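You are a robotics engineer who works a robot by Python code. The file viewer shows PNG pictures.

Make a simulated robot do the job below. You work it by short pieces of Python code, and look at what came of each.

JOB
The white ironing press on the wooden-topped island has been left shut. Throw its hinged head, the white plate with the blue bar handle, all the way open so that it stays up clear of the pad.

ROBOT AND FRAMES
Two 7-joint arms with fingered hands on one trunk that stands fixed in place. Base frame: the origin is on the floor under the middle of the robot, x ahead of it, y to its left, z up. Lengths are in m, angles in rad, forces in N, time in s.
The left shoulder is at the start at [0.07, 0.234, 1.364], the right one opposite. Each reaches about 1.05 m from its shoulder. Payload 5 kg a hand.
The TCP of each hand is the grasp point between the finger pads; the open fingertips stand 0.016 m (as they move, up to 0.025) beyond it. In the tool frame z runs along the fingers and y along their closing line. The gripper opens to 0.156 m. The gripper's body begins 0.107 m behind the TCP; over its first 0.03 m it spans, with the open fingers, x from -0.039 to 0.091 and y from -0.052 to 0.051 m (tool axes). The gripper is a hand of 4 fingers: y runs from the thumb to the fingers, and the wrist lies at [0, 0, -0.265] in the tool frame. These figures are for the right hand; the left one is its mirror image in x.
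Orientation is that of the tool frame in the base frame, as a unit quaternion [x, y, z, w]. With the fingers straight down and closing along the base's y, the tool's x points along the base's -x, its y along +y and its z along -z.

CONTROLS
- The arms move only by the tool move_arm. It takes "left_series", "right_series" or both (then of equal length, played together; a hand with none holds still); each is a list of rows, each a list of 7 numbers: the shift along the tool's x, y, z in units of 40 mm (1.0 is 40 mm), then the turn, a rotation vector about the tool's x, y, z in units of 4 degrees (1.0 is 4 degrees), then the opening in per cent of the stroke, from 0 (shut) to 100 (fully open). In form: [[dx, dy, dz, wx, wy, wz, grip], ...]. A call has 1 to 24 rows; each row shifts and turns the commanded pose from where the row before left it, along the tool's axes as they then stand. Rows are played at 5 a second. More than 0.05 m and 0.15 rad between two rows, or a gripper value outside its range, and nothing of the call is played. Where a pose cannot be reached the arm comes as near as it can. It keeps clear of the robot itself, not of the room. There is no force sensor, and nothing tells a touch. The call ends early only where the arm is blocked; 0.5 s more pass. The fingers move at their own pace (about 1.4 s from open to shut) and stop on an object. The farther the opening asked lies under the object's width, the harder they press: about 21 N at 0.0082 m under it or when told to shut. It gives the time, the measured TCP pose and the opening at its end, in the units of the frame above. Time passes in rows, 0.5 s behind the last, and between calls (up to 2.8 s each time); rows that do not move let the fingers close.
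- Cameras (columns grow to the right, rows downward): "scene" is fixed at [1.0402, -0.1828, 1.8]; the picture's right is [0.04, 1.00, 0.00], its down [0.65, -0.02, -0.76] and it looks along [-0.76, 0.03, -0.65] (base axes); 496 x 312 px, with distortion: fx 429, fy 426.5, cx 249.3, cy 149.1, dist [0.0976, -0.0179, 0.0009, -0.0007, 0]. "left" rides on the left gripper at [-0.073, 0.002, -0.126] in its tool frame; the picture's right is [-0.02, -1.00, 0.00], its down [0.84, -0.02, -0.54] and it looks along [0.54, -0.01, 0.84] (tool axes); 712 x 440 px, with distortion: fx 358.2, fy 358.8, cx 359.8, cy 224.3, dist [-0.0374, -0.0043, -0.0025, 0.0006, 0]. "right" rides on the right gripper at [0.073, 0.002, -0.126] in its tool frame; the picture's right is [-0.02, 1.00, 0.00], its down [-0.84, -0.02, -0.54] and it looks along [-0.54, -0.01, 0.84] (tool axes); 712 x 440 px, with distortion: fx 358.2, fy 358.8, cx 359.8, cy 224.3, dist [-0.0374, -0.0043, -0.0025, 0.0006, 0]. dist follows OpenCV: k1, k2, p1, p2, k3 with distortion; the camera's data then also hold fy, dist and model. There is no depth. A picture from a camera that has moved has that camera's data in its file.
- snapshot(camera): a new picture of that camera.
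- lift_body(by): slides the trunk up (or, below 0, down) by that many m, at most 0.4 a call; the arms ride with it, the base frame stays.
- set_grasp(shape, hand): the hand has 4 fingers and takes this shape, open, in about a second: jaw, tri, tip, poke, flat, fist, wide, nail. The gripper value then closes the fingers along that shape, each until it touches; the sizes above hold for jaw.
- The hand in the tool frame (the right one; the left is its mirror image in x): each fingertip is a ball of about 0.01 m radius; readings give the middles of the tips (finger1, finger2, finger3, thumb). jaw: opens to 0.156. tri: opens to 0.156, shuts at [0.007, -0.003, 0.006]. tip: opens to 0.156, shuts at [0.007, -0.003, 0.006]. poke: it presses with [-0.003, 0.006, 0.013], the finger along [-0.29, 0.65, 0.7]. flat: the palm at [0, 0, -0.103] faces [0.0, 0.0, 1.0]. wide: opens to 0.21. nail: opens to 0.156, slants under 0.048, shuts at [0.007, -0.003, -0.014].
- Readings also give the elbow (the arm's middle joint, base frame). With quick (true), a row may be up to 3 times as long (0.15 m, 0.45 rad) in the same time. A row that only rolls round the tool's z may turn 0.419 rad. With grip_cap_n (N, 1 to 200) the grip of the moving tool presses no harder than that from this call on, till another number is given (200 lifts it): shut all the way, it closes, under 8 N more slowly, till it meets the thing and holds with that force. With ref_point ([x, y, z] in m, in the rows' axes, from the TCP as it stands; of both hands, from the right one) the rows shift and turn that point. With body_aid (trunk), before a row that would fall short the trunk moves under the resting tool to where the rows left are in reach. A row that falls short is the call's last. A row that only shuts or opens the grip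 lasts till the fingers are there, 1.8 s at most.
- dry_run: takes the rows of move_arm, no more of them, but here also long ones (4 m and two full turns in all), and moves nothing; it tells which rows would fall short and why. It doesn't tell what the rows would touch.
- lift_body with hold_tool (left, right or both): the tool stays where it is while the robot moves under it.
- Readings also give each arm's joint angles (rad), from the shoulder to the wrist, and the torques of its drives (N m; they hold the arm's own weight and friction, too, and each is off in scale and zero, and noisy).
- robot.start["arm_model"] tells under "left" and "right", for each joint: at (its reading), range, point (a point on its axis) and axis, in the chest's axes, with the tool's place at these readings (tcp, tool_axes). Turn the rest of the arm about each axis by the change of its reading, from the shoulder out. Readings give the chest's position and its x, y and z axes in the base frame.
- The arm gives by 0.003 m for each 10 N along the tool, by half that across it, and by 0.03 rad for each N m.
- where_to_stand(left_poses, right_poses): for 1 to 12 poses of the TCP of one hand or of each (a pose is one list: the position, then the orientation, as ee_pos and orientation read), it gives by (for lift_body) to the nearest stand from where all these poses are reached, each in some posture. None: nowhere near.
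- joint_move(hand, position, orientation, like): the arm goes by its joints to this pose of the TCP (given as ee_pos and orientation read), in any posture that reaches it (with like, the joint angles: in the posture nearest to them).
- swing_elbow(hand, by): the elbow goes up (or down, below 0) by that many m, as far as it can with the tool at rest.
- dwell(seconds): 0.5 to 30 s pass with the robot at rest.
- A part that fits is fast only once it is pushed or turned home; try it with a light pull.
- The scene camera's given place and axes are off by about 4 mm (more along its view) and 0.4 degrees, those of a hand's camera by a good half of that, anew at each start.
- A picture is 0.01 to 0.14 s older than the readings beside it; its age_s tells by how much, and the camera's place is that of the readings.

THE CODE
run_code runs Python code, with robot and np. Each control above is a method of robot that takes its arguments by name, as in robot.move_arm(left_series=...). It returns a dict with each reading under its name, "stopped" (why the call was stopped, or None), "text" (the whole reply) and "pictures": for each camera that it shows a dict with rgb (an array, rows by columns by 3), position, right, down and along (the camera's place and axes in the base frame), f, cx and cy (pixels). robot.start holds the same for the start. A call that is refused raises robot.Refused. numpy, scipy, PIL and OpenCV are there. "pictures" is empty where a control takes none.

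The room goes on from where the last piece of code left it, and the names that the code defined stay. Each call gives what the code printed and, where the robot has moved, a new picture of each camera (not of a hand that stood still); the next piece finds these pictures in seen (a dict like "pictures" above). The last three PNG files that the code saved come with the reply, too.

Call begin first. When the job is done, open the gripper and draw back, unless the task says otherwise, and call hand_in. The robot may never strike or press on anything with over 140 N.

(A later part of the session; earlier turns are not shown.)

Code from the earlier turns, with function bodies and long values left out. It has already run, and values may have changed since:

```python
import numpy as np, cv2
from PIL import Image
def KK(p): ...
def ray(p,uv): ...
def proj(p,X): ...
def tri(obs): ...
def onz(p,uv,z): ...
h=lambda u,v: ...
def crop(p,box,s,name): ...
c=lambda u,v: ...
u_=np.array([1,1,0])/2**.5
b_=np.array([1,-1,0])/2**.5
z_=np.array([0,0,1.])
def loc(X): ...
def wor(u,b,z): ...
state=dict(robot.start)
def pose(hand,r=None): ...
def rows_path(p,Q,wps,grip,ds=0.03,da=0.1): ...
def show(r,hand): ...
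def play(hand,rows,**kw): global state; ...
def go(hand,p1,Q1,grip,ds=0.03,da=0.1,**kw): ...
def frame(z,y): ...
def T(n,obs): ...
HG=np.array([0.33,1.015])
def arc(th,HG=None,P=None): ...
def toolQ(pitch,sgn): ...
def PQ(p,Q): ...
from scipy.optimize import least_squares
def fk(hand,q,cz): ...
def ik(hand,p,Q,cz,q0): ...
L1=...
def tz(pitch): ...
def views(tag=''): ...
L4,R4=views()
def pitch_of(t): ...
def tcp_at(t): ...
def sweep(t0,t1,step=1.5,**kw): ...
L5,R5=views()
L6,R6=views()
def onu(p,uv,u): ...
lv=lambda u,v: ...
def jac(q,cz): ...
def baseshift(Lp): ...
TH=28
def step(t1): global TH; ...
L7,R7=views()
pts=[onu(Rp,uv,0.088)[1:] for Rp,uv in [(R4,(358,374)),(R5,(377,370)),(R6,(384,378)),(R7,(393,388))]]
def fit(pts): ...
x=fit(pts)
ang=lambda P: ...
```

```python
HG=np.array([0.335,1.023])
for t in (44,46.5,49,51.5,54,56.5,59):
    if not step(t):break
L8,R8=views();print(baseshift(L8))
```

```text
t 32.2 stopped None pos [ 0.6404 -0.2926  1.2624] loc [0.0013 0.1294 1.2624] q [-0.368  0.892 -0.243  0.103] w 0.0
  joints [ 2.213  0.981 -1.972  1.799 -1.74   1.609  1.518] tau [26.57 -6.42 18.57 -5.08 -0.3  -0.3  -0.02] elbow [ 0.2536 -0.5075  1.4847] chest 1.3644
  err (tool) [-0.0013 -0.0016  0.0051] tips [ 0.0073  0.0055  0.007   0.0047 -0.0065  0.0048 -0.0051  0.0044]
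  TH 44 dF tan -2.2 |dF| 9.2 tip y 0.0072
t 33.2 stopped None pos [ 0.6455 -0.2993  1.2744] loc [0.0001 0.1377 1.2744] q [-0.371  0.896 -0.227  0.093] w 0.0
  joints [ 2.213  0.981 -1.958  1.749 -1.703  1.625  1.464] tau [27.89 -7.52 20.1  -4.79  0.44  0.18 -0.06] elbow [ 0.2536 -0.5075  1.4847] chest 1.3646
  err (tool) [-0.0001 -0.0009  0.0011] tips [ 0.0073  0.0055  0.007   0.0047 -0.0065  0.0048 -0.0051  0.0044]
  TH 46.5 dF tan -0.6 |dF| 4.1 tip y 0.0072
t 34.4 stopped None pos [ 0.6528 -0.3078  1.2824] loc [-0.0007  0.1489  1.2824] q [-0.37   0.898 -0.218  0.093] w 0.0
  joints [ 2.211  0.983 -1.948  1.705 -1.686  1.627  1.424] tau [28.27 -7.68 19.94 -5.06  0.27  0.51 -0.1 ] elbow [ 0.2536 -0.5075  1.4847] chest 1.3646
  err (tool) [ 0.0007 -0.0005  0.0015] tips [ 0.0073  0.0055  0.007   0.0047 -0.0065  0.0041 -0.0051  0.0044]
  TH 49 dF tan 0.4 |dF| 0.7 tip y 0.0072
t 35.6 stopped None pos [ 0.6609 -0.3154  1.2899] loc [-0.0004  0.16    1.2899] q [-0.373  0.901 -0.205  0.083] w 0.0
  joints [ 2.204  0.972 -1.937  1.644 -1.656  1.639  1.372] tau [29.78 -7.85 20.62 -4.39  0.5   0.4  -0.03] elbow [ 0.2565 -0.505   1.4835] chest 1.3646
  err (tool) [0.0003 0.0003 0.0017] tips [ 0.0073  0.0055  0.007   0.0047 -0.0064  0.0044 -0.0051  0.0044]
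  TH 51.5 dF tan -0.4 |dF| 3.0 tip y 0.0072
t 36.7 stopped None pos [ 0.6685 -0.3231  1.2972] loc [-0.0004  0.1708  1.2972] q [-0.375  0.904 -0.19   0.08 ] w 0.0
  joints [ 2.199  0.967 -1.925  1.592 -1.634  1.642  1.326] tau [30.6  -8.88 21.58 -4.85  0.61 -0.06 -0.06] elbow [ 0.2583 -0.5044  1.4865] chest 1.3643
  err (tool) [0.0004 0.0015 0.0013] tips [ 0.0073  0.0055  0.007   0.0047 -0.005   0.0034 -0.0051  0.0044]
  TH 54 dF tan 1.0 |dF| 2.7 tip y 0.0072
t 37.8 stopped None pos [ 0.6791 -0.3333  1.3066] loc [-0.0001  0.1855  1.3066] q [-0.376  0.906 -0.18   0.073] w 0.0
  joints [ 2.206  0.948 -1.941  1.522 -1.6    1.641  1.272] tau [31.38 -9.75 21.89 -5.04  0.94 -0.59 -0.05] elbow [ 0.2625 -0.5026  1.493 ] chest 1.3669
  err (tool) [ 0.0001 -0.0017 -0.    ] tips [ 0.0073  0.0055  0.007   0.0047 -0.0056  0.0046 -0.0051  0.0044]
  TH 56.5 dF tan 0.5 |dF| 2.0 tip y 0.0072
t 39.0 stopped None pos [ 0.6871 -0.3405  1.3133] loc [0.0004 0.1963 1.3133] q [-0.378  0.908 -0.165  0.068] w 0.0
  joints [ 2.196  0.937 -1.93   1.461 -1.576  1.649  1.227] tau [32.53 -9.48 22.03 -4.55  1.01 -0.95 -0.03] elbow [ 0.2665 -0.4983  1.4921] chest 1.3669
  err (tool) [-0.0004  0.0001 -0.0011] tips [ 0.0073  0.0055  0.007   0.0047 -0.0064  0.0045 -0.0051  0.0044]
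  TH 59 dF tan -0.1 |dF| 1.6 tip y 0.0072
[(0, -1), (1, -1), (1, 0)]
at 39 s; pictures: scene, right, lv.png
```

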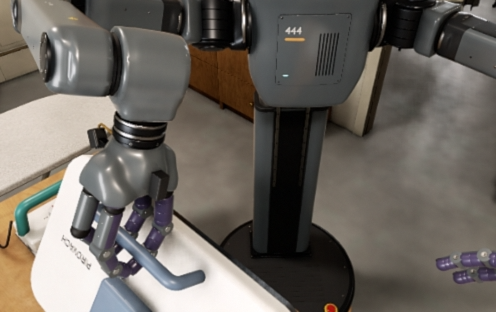

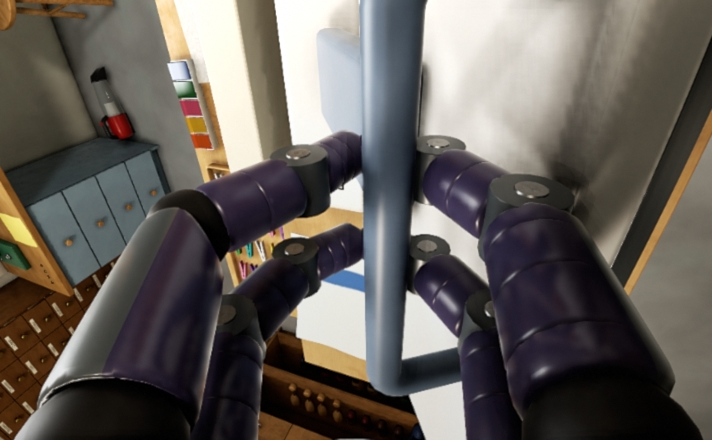

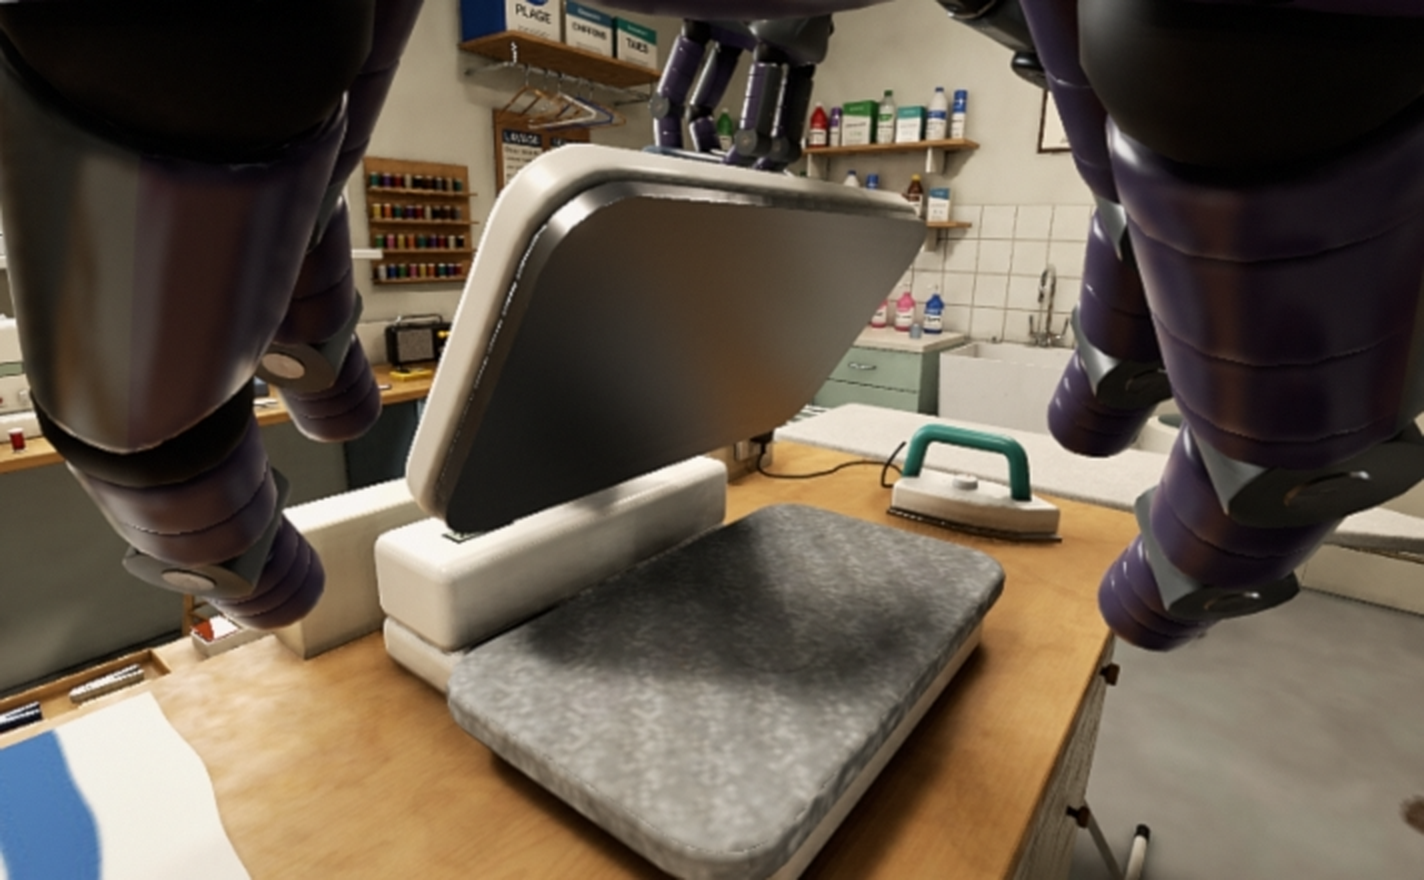

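```python
pts.append(onu(R8,(385,378),0.088)[1:]);x=fit(pts);print([round(ang(P)-ang(pts[0]),1) for P in pts])
DEP=0.017
def pitch_of(t): return 31+0.65*t if t<59 else 31+0.65*59+0.85*(t-59)
for cz in (1.367,1.52):
    q=np.array(state['right_joint angles'])
    for t in (65,70,75,80,85,90):
        q,e=ik('right',*tcp_at(t),cz,q);print(cz,t,np.round(q,2),round(e,4))
for t in (61,63.5,66,68.5,71):
    if not step(t):break
L9,R9=views();print(baseshift(L9))
```

```text
[0.3339 1.0307 0.3344] [-0.0002  0.0005 -0.0006  0.0004 -0.0001 -0.    ]
[np.float64(0.0), np.float64(10.3), np.float64(25.8), np.float64(40.9), np.float64(57.6)]
1.367 65 [ 2.15  0.89 -1.92  1.26 -1.51  1.67  1.09] 0.0
1.367 70 [ 2.11  0.83 -1.91  1.08 -1.45  1.7   0.98] 0.0
1.367 75 [ 2.07  0.74 -1.9   0.85 -1.41  1.74  0.85] 0.0
1.367 80 [ 2.01  0.61 -1.89  0.55 -1.37  1.8   0.68] 0.0
1.367 85 [ 1.93  0.38 -2.54  0.07 -0.72  1.86  0.43] 0.0093
1.367 90 [ 1.92  0.41 -2.54  0.07 -0.69  1.85  0.42] 0.0396
1.52 65 [ 1.99  0.96 -2.    1.4  -1.58  1.44  1.19] 0.0
1.52 70 [ 1.96  0.92 -1.97  1.24 -1.5   1.47  1.07] 0.0
1.52 75 [ 1.91  0.86 -1.95  1.05 -1.42  1.51  0.94] 0.0
1.52 80 [ 1.86  0.76 -1.93  0.81 -1.35  1.56  0.8 ] 0.0
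1.52 85 [ 1.78  0.61 -1.91  0.47 -1.28  1.65  0.62] 0.0
1.52 90 [ 1.72  0.42 -2.54  0.08 -0.62  1.7   0.41] 0.0162
t 40.0 stopped None pos [ 0.6913 -0.3456  1.3156] loc [-0.0002  0.2029  1.3156] q [-0.376  0.912 -0.151  0.066] w 0.0
  joints [ 2.182  0.929 -1.923  1.408 -1.553  1.651  1.19 ] tau [29.51 -8.81 18.55 -5.22  0.3  -0.88  0.02] elbow [ 0.2702 -0.4989  1.4905] chest 1.3652
  err (tool) [ 0.0002  0.0043 -0.003 ] tips [ 0.0073  0.0055  0.007   0.0047 -0.0064  0.0045 -0.0051  0.0044]
  TH 61 dF tan 1.0 |dF| 6.6 tip y 0.0072
t 41.2 stopped None pos [ 0.7032 -0.3576  1.3226] loc [-0.0003  0.2198  1.3226] q [-0.379  0.914 -0.132  0.056] w 0.0
  joints [ 2.161  0.897 -1.915  1.304 -1.522  1.669  1.121] tau [27.66 -7.99 16.12 -5.14 -0.1  -1.02  0.06] elbow [ 0.2778 -0.4879  1.4914] chest 1.3656
  err (tool) [ 0.0003  0.0002 -0.0033] tips [ 0.0073  0.0055  0.007   0.0047 -0.0064  0.0045 -0.0051  0.0044]
  TH 63.5 dF tan 0.2 |dF| 4.0 tip y 0.0072
t 42.4 stopped None pos [ 0.7104 -0.3647  1.3244] loc [-0.0002  0.2299  1.3244] q [-0.38   0.916 -0.121  0.049] w 0.0
  joints [ 2.145  0.876 -1.909  1.236 -1.506  1.677  1.079] tau [30.76 -3.85 15.68 -8.75 -2.43 -2.44  0.03] elbow [ 0.2847 -0.4837  1.4901] chest 1.3668
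  err (tool) [ 0.0002  0.0039 -0.0013] tips [ 0.008   0.005   0.008   0.0046 -0.0056  0.0038 -0.0046  0.004 ]
  TH 66 dF tan 10.3 |dF| 10.7 tip y 0.008
[(0, 1), (-1, 0), (0, 0)]
at 42 s; pictures: scene, right, left, lv.png
```

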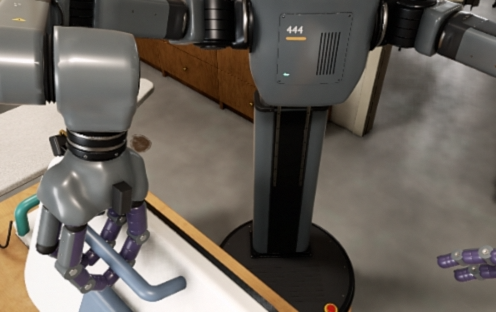

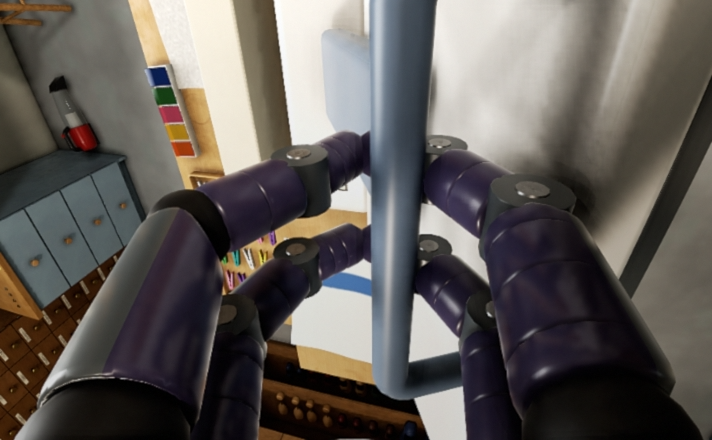

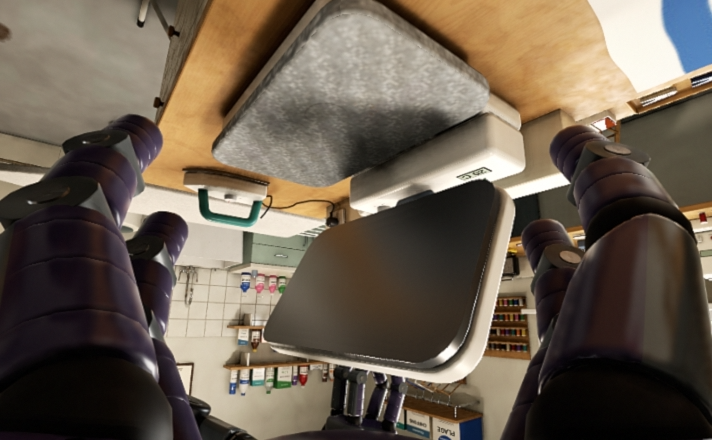

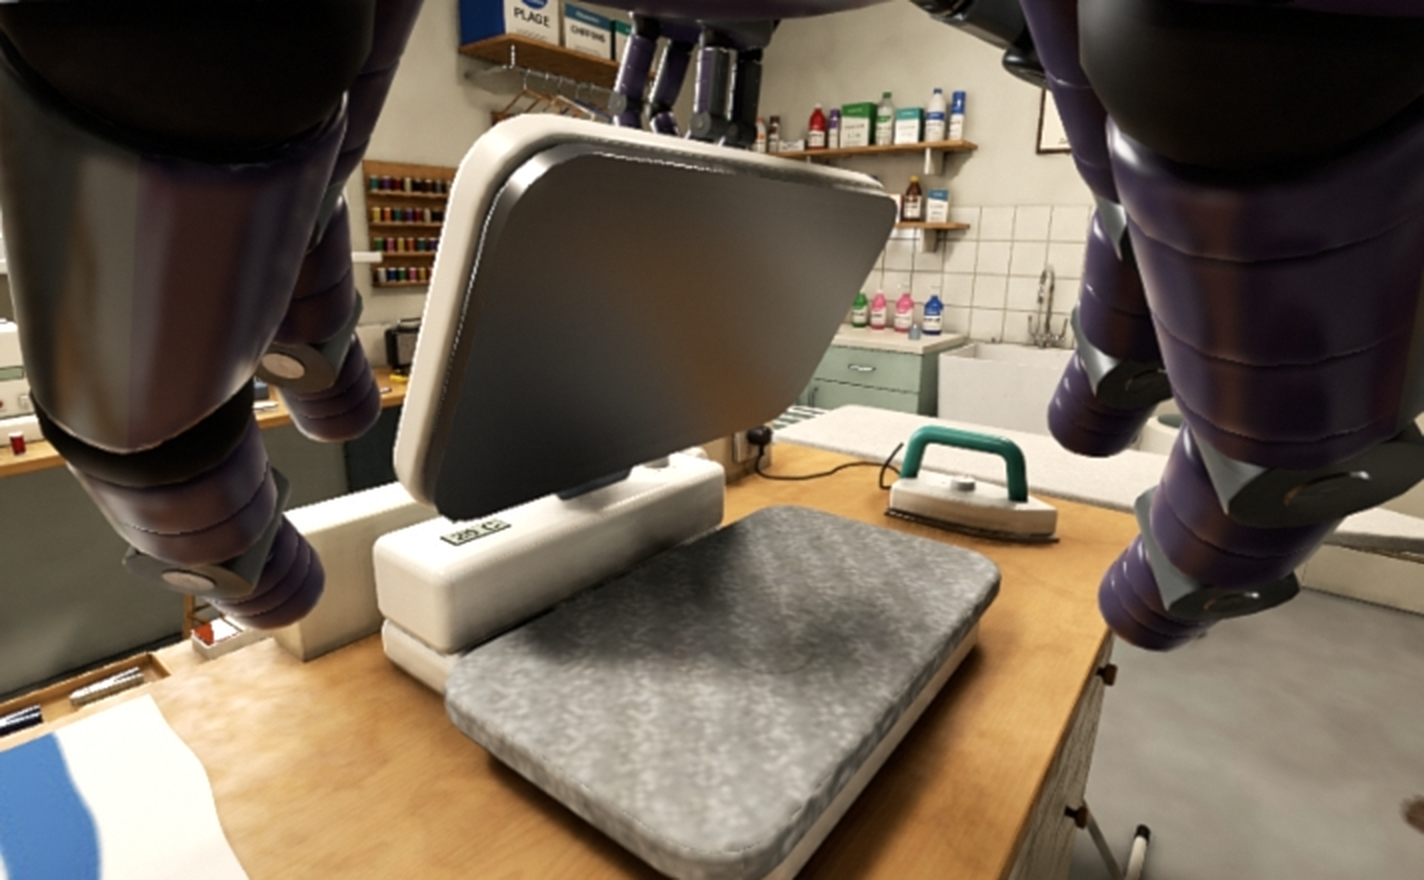

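```python
P9=onu(R9,(392,381),0.088)[1:];print('angle',ang(P9)-ang(pts[0]))
step(66.5)
L10,R10=views();print(baseshift(L10))
def shifts(A,B,boxes):
    g=lambda P:cv2.cvtColor(P['rgb'],cv2.COLOR_RGB2GRAY).astype(np.float32)[::-1,::-1].copy()
    a,b=g(A),g(B);out=[]
    for (x0,y0,x1,y1) in boxes:
        m=cv2.matchTemplate(b[y0-12:y1+12,x0-12:x1+12],a[y0:y1,x0:x1],cv2.TM_CCOEFF_NORMED)
        i,j=cv2.minMaxLoc(m)[3]
        f=lambda l,c_,r_:0.5*(l-r_)/(l-2*c_+r_)
        try: out.append((round(float(i-12+f(*m[j,i-1:i+2])),2),round(float(j-12+f(*m[j-1:j+2,i])),2)))
        except Exception: out.append((i-12,j-12))
    return out
BX=[(245,66,290,110),(180,290,230,350),(220,350,300,410),(445,205,530,270)]
print('head, housing, pad, iron',shifts(L9,L10,BX))
```

```text
angle 63.47328490120123
t 43.0 stopped None pos [ 0.7117 -0.3643  1.3261] loc [0.001  0.2305 1.3261] q [-0.383  0.915 -0.116  0.046] w 0.0
  joints [ 2.136  0.867 -1.908  1.21  -1.496  1.679  1.056] tau [ 33.61  -1.96  16.57 -12.1   -4.17  -4.29   0.06] elbow [ 0.2868 -0.4835  1.4919] chest 1.3665
  err (tool) [-0.001   0.0057 -0.0025] tips [ 0.0099  0.0051  0.0098  0.0059 -0.003   0.0045 -0.0037  0.0037]
  TH 66.5 dF tan 9.9 |dF| 10.0 tip y 0.0099
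[(-1, 1), (-2, 0), (-1, 0)]
head, housing, pad, iron [(-1.07, 0.93), (-0.18, 0.65), (-0.89, 0.12), (-0.41, 0.19)]
at 43 s; pictures: scene, lv.png
```

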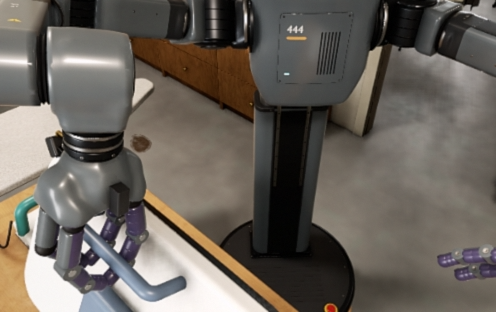

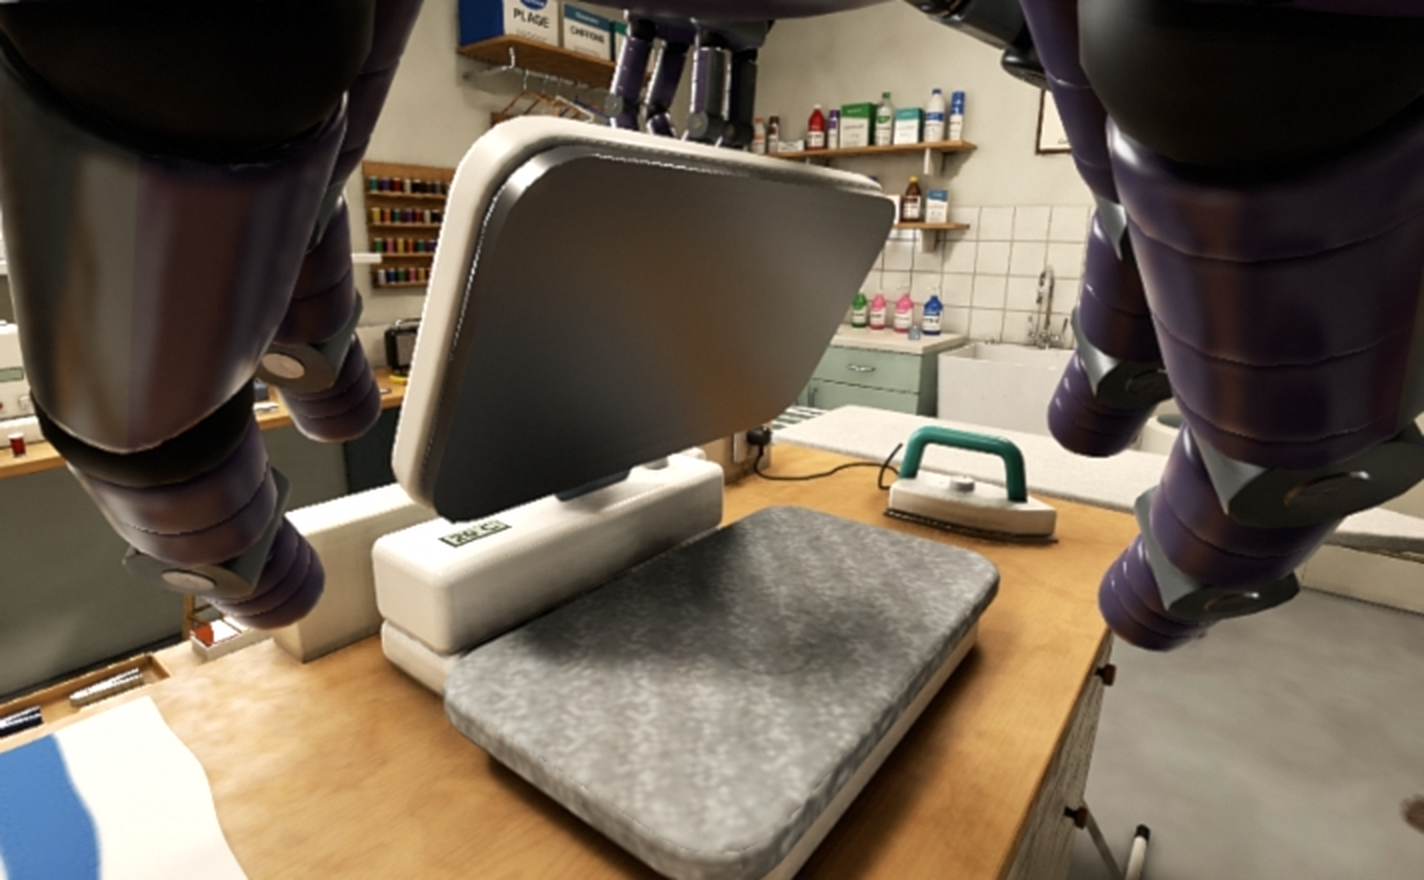

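```python
S10=robot.snapshot(camera='scene')['pictures']['scene']
r=play('right',[[0,0.002/0.04,0,0,0,0,0]]*5)
state=robot.dwell(seconds=2)
print(np.array(state['right_fingertips']))
L11,R11=views();S11=robot.snapshot(camera='scene')['pictures']['scene']
print('head, housing, pad, iron',shifts(L9,L11,BX))
def sshift(A,B,box):
    g=lambda P:cv2.cvtColor(P['rgb'],cv2.COLOR_RGB2GRAY).astype(np.float32)
    a,b=g(A),g(B);x0,y0,x1,y1=box
    m=cv2.matchTemplate(b[y0-8:y1+8,x0-8:x1+8],a[y0:y1,x0:x1],cv2.TM_CCOEFF_NORMED)
    i,j=cv2.minMaxLoc(m)[3];f=lambda l,c_,r_:0.5*(l-r_)/(l-2*c_+r_)
    try: return (round(float(i-8+f(*m[j,i-1:i+2])),2),round(float(j-8+f(*m[j-1:j+2,i])),2),round(float(m.max()),3))
    except Exception: return (i-8,j-8,m.max())
print('handle in scene',sshift(S10,S11,(145,272,195,303)))
```

```text
t 44.2 stopped None pos [ 0.7119 -0.3637  1.3241] loc [0.0016 0.2302 1.3241] q [-0.38   0.917 -0.115  0.048] w 0.0
  joints [ 2.14   0.878 -1.902  1.23  -1.497  1.682  1.073] tau [28.31 -5.65 14.74 -6.95 -1.06 -1.15 -0.05] elbow [ 0.2832 -0.4849  1.4924] chest 1.3658
[[ 0.0218  0.0091  0.0048]
 [-0.0227  0.0094  0.0063]
 [-0.0227 -0.0045  0.0035]
 [ 0.0223 -0.0037  0.0037]]
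head, housing, pad, iron [(0.91, -0.96), (0.16, -0.24), (0.42, -0.28), (0.21, -0.1)]
handle in scene (0.01, 0.0, 1.0)
at 46 s; pictures: scene, lv.png
```

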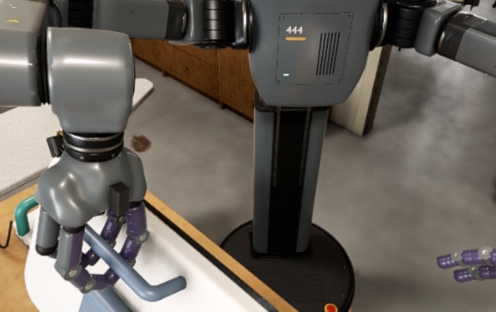

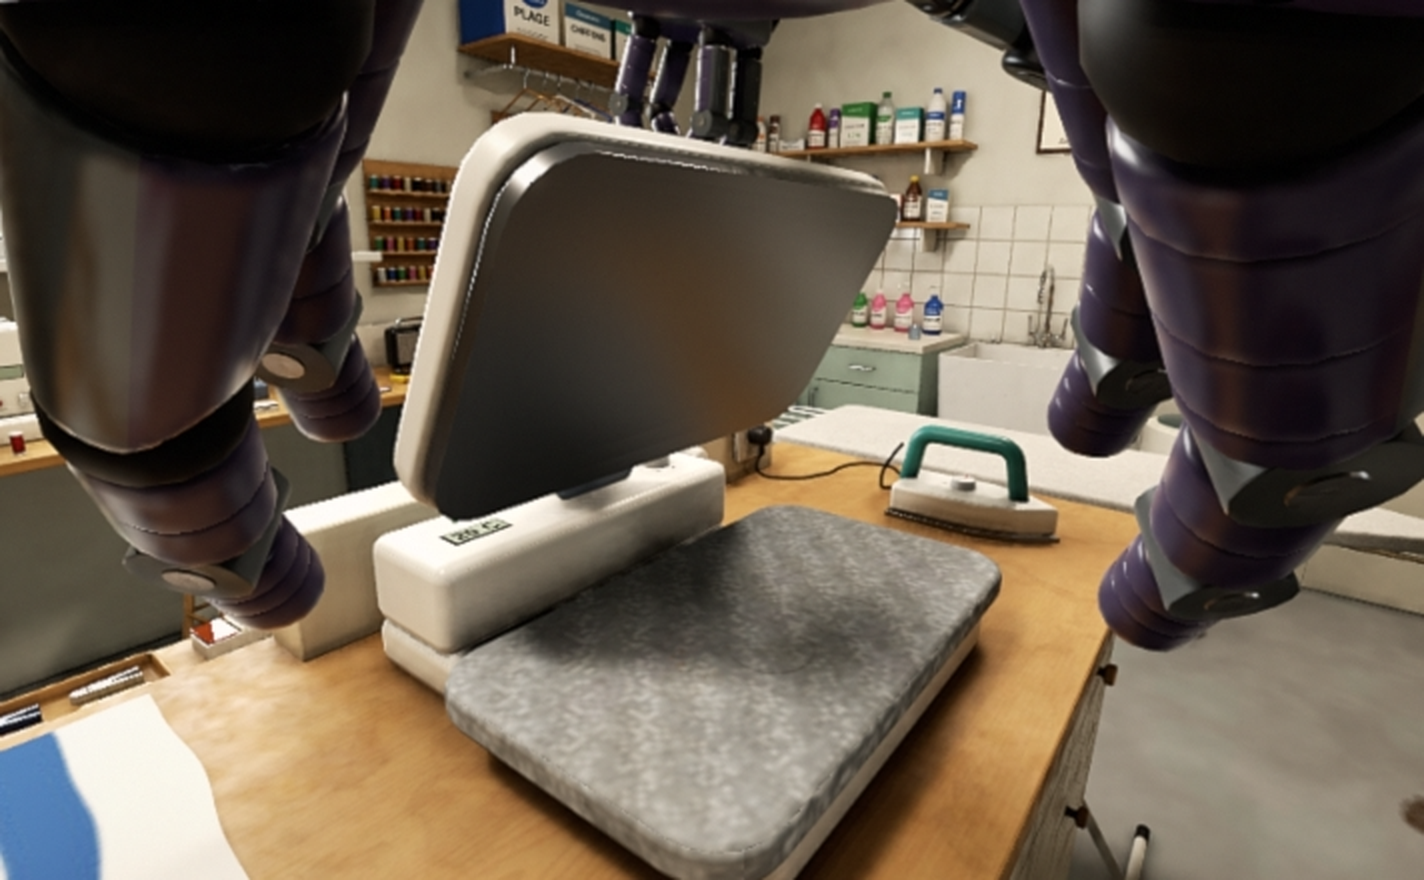

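```python
r=play('right',[[0,0.002/0.04,0,0,0,0,0]]*4)
state=robot.dwell(seconds=3)
L12,R12=views();S12=robot.snapshot(camera='scene')['pictures']['scene']
print('handle in scene',sshift(S10,S12,(145,272,195,303)))
p,Q=pose('right');bar=wor(0,*(P9-np.array([0.002,0.002])));print('bar in tool',Q.inv().apply(bar-p))
crop(R12,(0,0,712,440),2,'r2.png')
```

```text
t 47.2 stopped None pos [ 0.7077 -0.3623  1.3206] loc [-0.0004  0.2263  1.3206] q [-0.38   0.917 -0.112  0.046] w 0.0
  joints [ 2.138  0.883 -1.901  1.246 -1.494  1.686  1.086] tau [24.76 -7.24 13.52 -3.22  0.84 -0.05  0.  ] elbow [ 0.2847 -0.4847  1.4875] chest 1.365
handle in scene (0.01, 0.0, 1.0)
bar in tool [ 0.0005  0.0113 -0.0238]
at 50 s; pictures: scene, right, lv.png, r2.png
```

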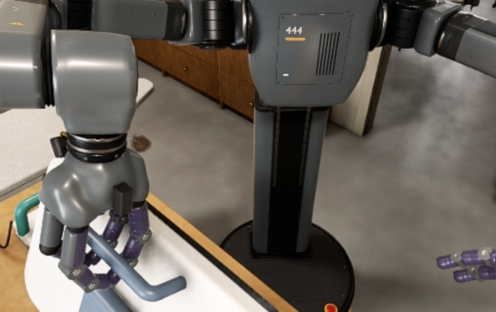

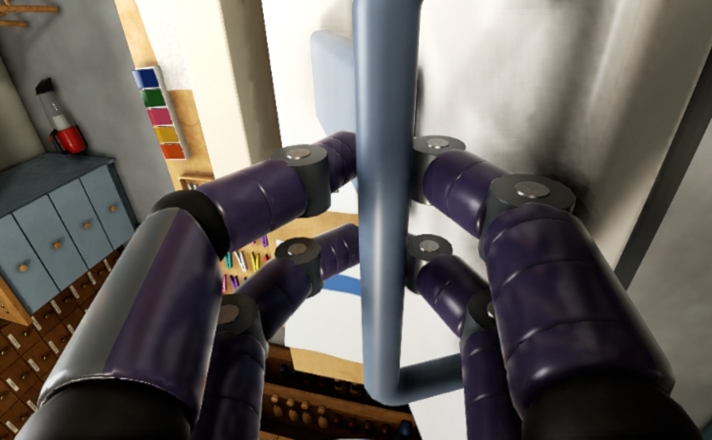

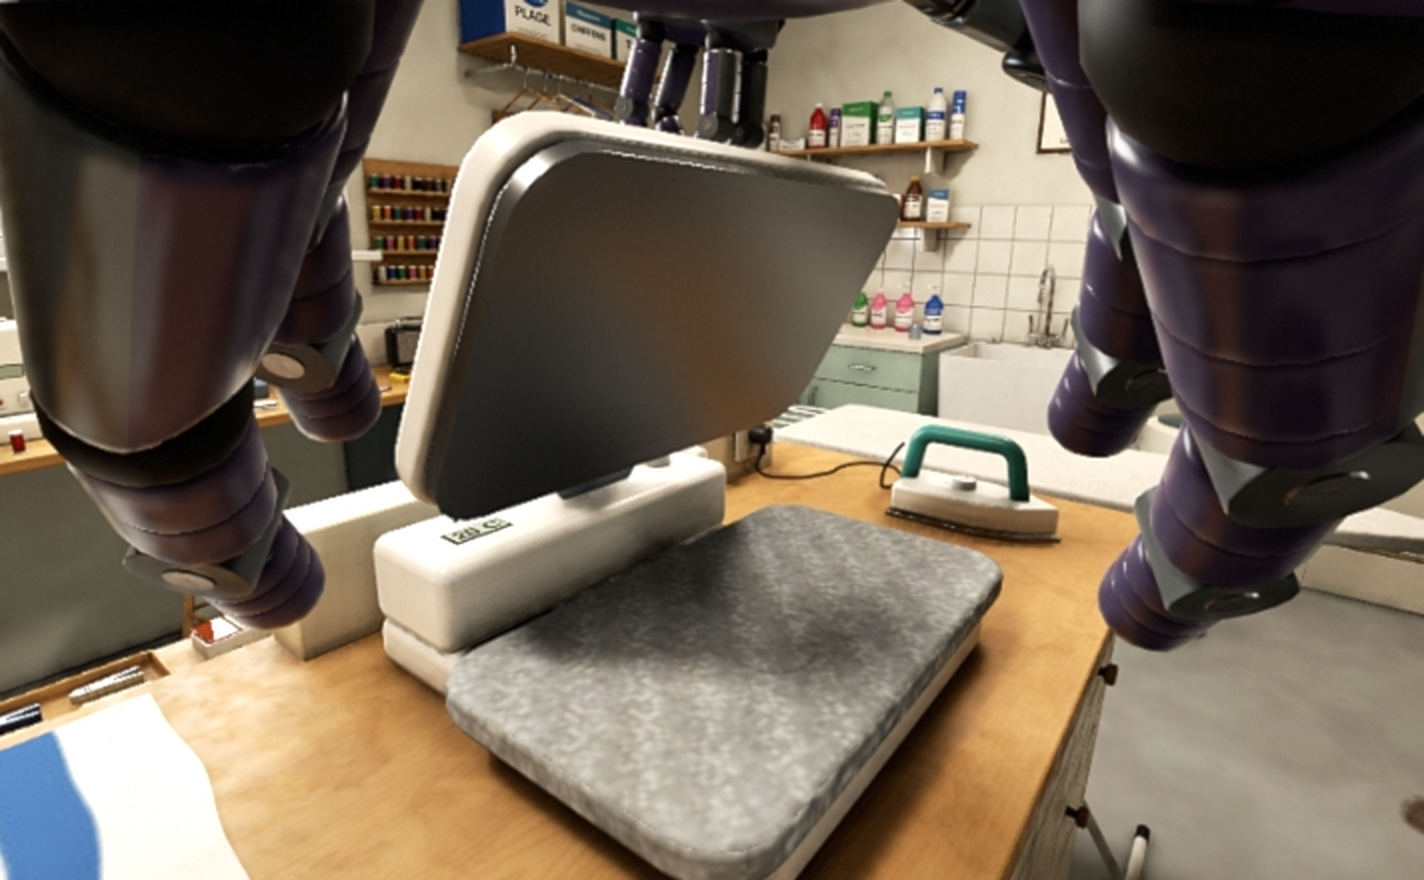

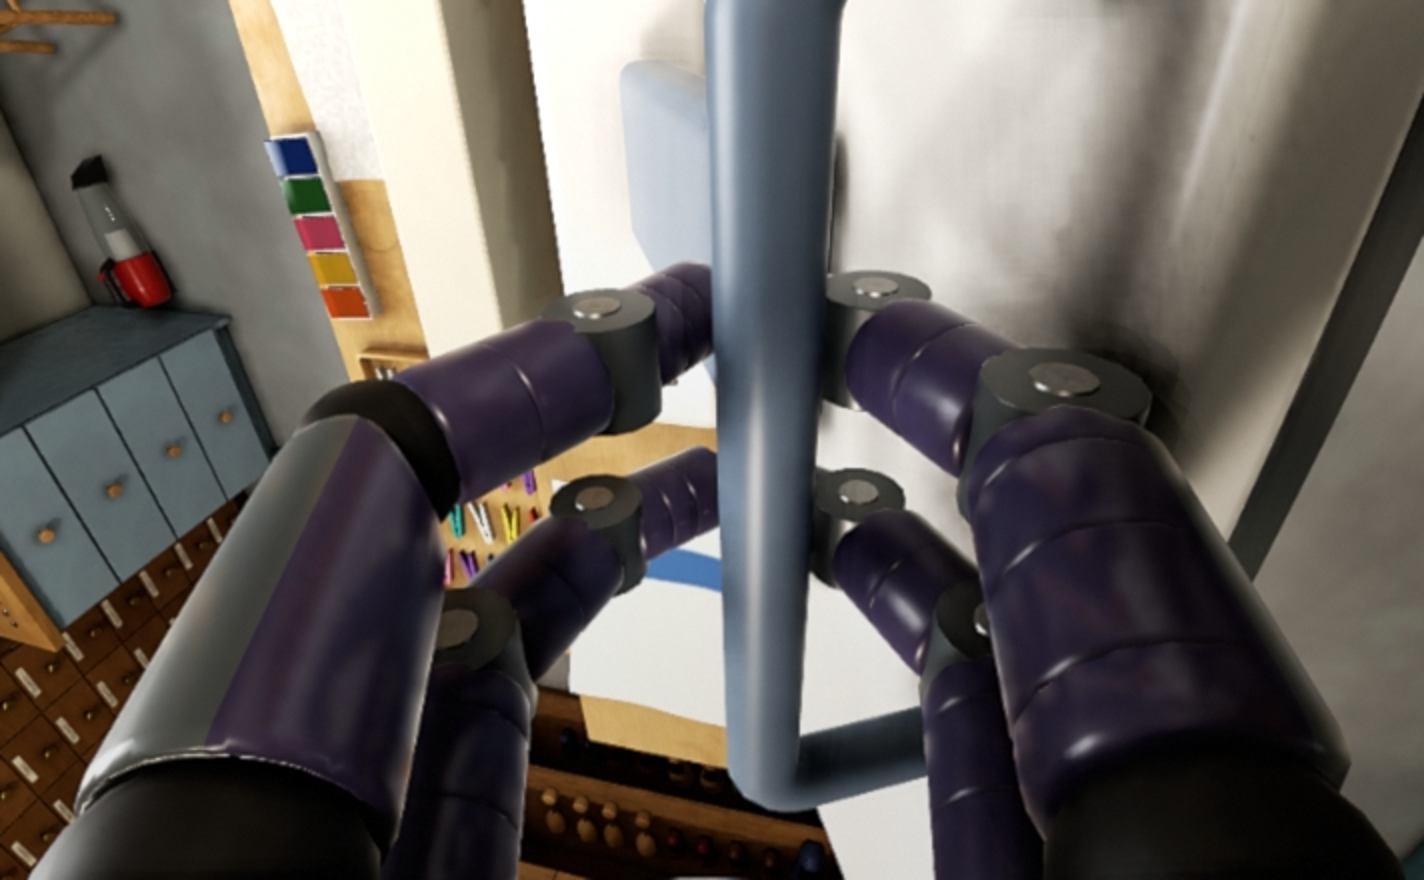

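```python
p,Q=pose('right');bar=p+Q.apply([0,0.0075,-0.023]);print(loc(bar))
def hold(pitch,y,z):
    Qh=toolQ(pitch,-1);return bar-Qh.apply([0,y,z]),Qh
rows=rows_path(p,Q,[hold(80,0.006,-0.021),hold(85,0.005,-0.019)],0,0.003,0.025)
p2,Q2=hold(85,0.005,-0.019)
rows+=rows_path(p2,Q2,[hold(92,0.002,-0.013)],10,0.003,0.025)
print(robot.dry_run(right_series=rows)['text'])
r=play('right',rows)
r=play('right',[[0,0,0,0,0,0,21]])
L13,R13=views();S13=robot.snapshot(camera='scene')['pictures']['scene']
print('handle in scene',sshift(S10,S13,(145,272,195,303)))
p,Q=pose('right');print(Q.inv().apply(bar-p))
```

```text
[0.0005 0.2125 1.3413]
every row is in reach
right fingertips at the last pose, as now bent (base frame): [[0.678, -0.363, 1.324], [0.709, -0.331, 1.324], [0.717, -0.34, 1.324], [0.686, -0.371, 1.325]]
t 52.9 stopped None pos [ 0.6981 -0.3522  1.3276] loc [-0.0001  0.2123  1.3276] q [-0.382  0.924  0.016 -0.007] w 0.0152
  joints [ 2.059  0.805 -1.857  1.    -1.3    1.831  0.969] tau [27.19 -6.23 12.36 -2.3   1.11  0.14 -0.03] elbow [ 0.3103 -0.4671  1.4832] chest 1.365
t 53.7 stopped None pos [ 0.6981 -0.3526  1.3278] loc [-0.0004  0.2126  1.3278] q [-0.382  0.924  0.016 -0.005] w 0.032
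  joints [ 2.059  0.806 -1.857  1.    -1.3    1.831  0.969] tau [26.98 -6.47 12.31 -2.41  1.13  0.04  0.03] elbow [ 0.3103 -0.4671  1.4832] chest 1.365
handle in scene (0.03, -0.0, 1.0)
[-0.0009  0.0006 -0.0135]
at 54 s; pictures: scene, right, lv.png
```

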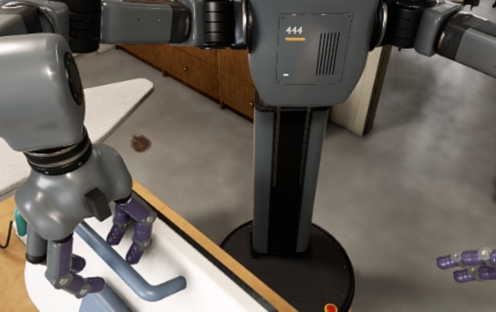

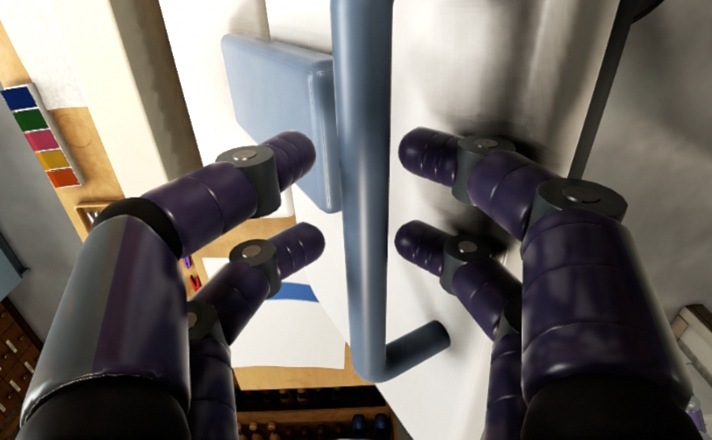

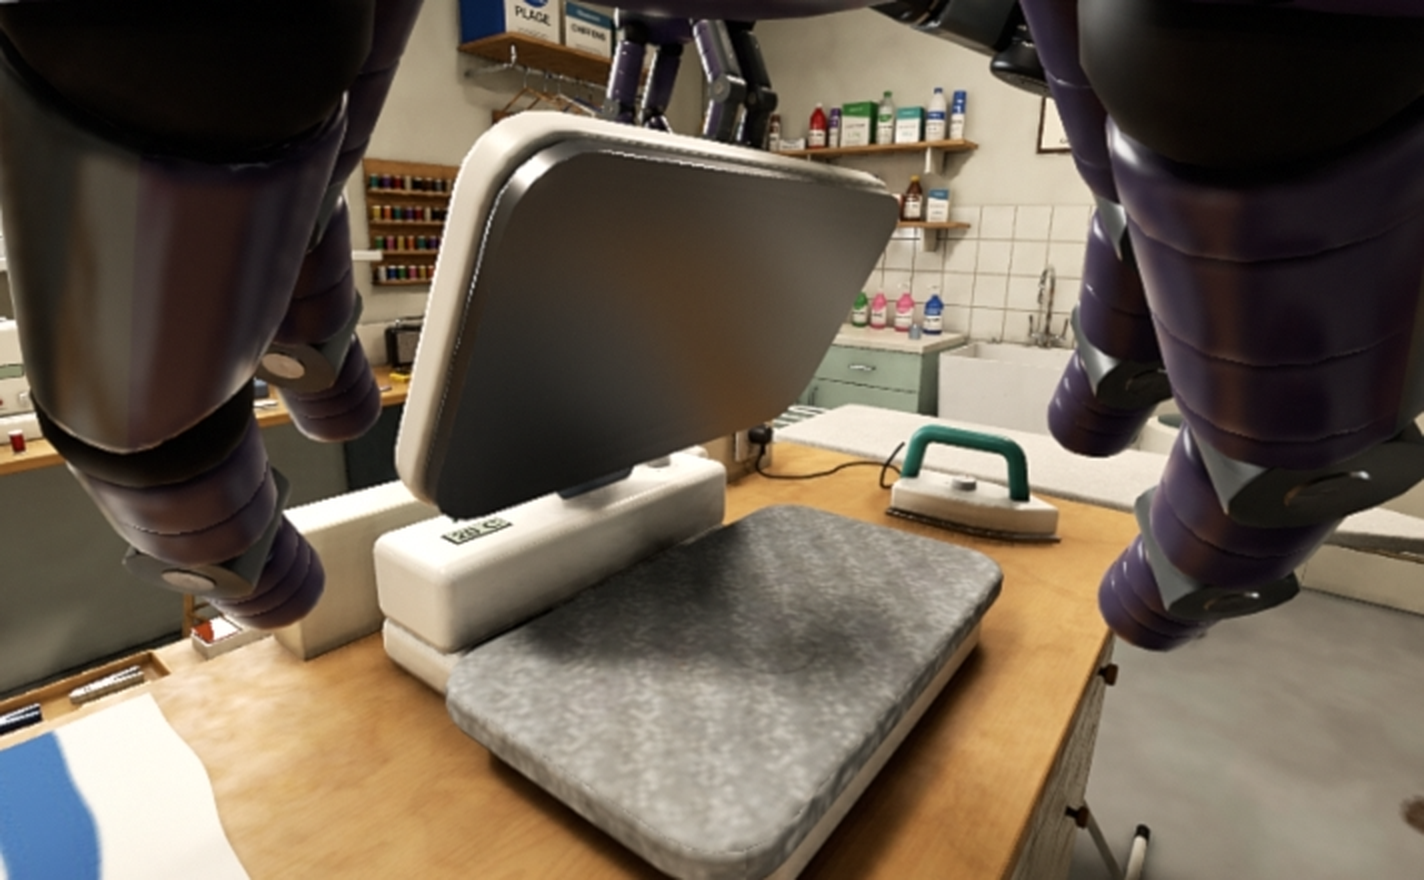

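```python
rows=[[0,0.0007/0.04,-0.006/0.04,0,0,0,21]]*3+[[0,0,-0.008/0.04,0,0,0,21]]*3+[[0,0,-0.015/0.04,0,0,0,21]]*5
t=robot.dry_run(right_series=rows)['text'];print(t)
if 'every row is in reach' in t:
    r=play('right',rows)
S14=robot.snapshot(camera='scene')['pictures']['scene']
print('handle in scene',sshift(S10,S14,(145,272,195,303)))
```

```text
every row is in reach
right fingertips at the last pose, as now bent (base frame): [[0.666, -0.351, 1.441], [0.698, -0.32, 1.441], [0.734, -0.357, 1.439], [0.703, -0.388, 1.439]]
t 56.4 stopped None pos [ 0.7012 -0.3535  1.4451] loc [0.0012 0.2155 1.4451] q [-0.382  0.924  0.016 -0.005] w 0.0321
  joints [ 2.157  0.625 -1.826  0.681 -1.318  2.018  0.841] tau [27.54 -6.4   9.1  -1.97  1.03 -0.03  0.04] elbow [ 0.3301 -0.413   1.5277] chest 1.365
handle in scene (0.06, 0.02, 0.998)
at 56 s; pictures: scene, right
```

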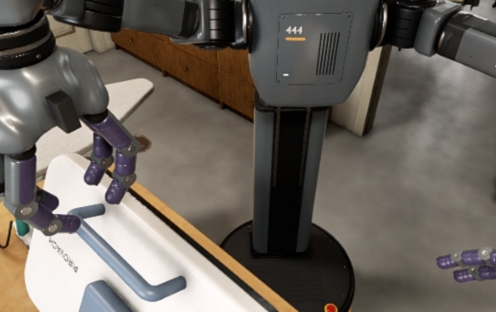

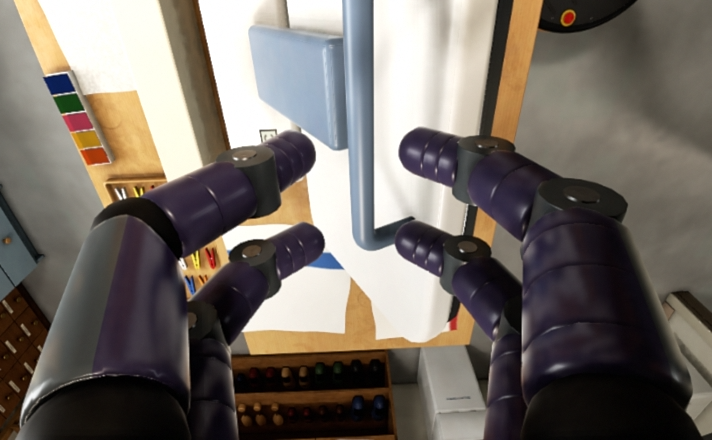

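```python
p,Q=pose('right')
rows=rows_path(p,Q,[(wor(-0.15,0.2,1.45),toolQ(88,-1)),(wor(-0.42,0.27,1.43),frame(-z_*np.cos(0.2)+u_*np.sin(0.2),-b_))],21,0.03,0.1)
for rw in rows[5:]: rw[6]=100
t=robot.dry_run(right_series=rows)['text'];print(t)
if 'every row is in reach' in t:
    r=play('right',rows)
    state=robot.dwell(seconds=10)
L15,R15=views();S15=robot.snapshot(camera='scene')['pictures']['scene']
print('handle in scene',sshift(S10,S15,(145,272,195,303)))
print('housing,pad,iron vs start',shifts(L1,L15,[(182,300,215,345),(330,415,400,427),(480,215,530,250)]))
Image.fromarray(R15['rgb']).rotate(180).resize((1424,880),Image.LANCZOS).save('r2.png')
```

```text
right hand would fall short: row 12, 13, 14, 15, 16 (row 12: joint 1, 6 at its end (1 is at the shoulder); short by 0.014 m and 0.017 rad; another posture of the arm reaches the last pose; with body_aid the robot looks for a place from which the rows are in reach)
right fingertips at the last pose, as now bent (base frame): [[0.407, -0.686, 1.422], [0.438, -0.656, 1.431], [0.475, -0.692, 1.43], [0.444, -0.723, 1.422]]
handle in scene (0.06, 0.02, 0.998)
housing,pad,iron vs start [(-1.17, 0.22), (12, 0), (-1.36, -0.81)]
at 56 s; pictures: scene, lv.png, r2.png
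```

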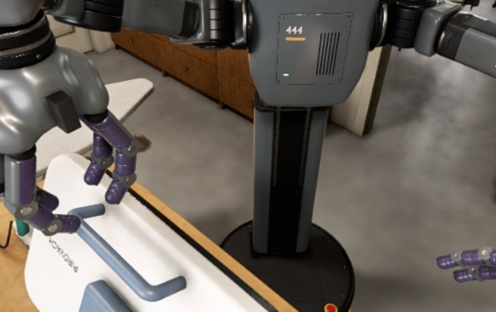

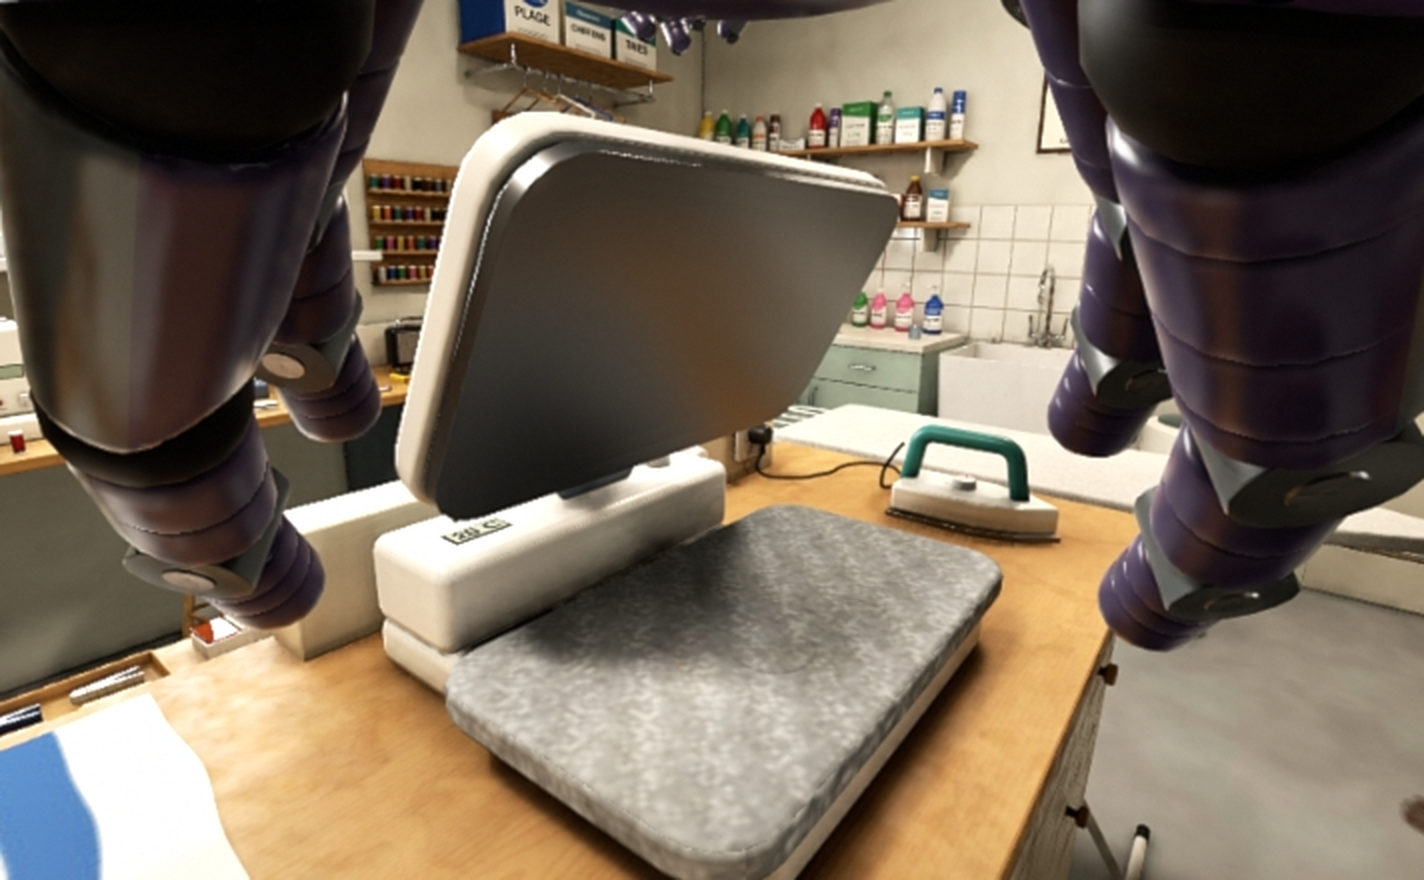

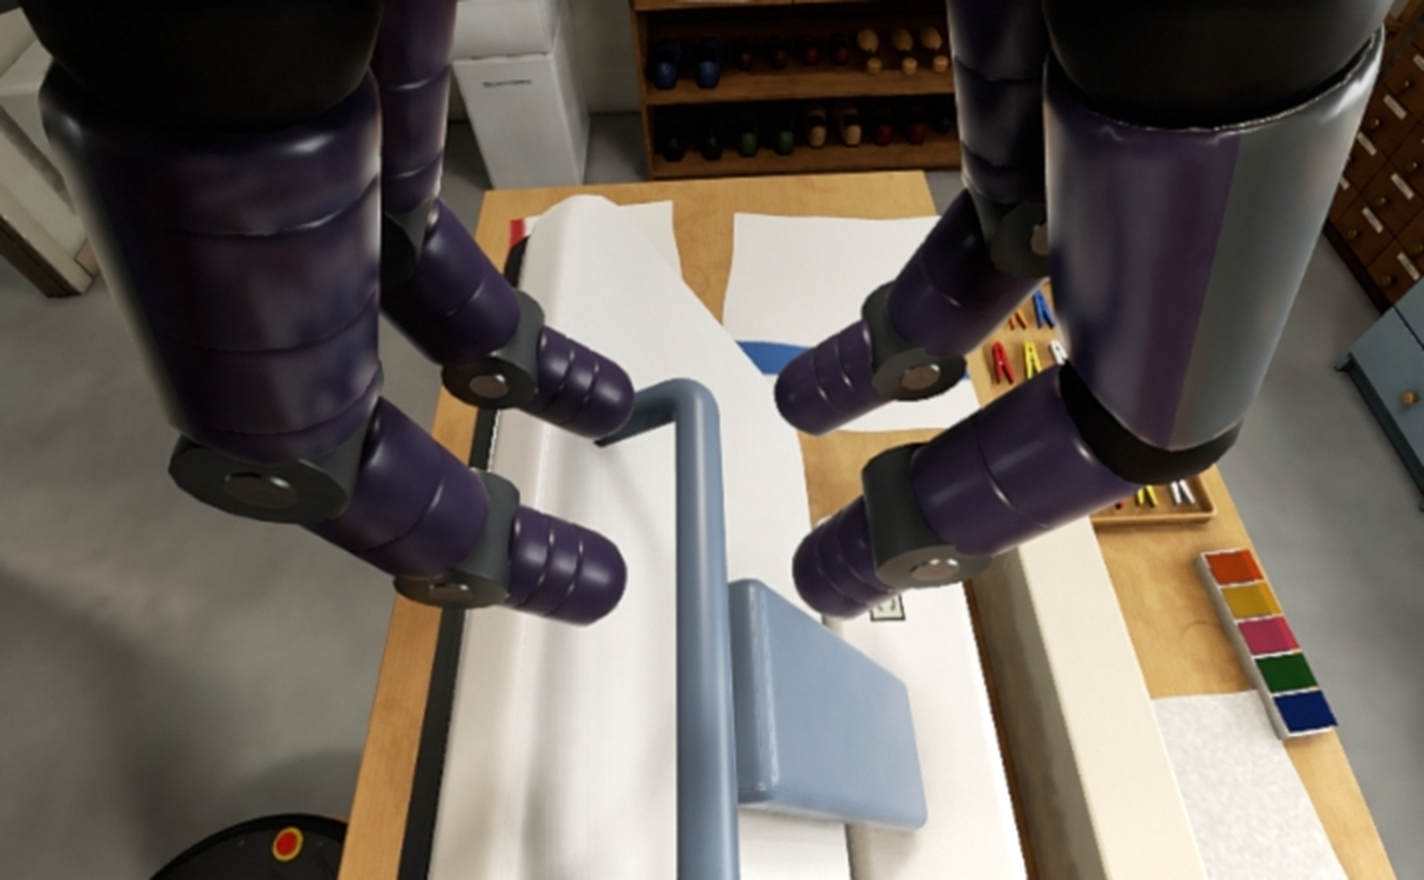

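```python
p,Q=pose('right')
rows=rows_path(p,Q,[(wor(-0.12,0.2,1.46),toolQ(75,-1)),(wor(-0.40,0.27,1.44),toolQ(70,-1))],21,0.03,0.1)
for rw in rows[8:]: rw[6]=100
t=robot.dry_run(right_series=rows)['text'];print(t)
if 'every row is in reach' in t:
    r=play('right',rows)
    state=robot.dwell(seconds=10)
    L15,R15=views();S15=robot.snapshot(camera='scene')['pictures']['scene']
    print('handle in scene',sshift(S10,S15,(145,272,195,303)))
    Image.fromarray(R15['rgb']).rotate(180).resize((1424,880),Image.LANCZOS).save('r2.png')
```

```text
right hand would fall short: row 13, 14, 15 (row 13: joint 1, 6 at its end (1 is at the shoulder); short by 0.031 m and 0.0 rad; another posture of the arm reaches the last pose; with body_aid the robot looks for a place from which the rows are in reach)
right fingertips at the last pose, as now bent (base frame): [[0.423, -0.675, 1.428], [0.455, -0.644, 1.427], [0.489, -0.679, 1.445], [0.458, -0.71, 1.445]]
at 56 s; pictures: scene
```

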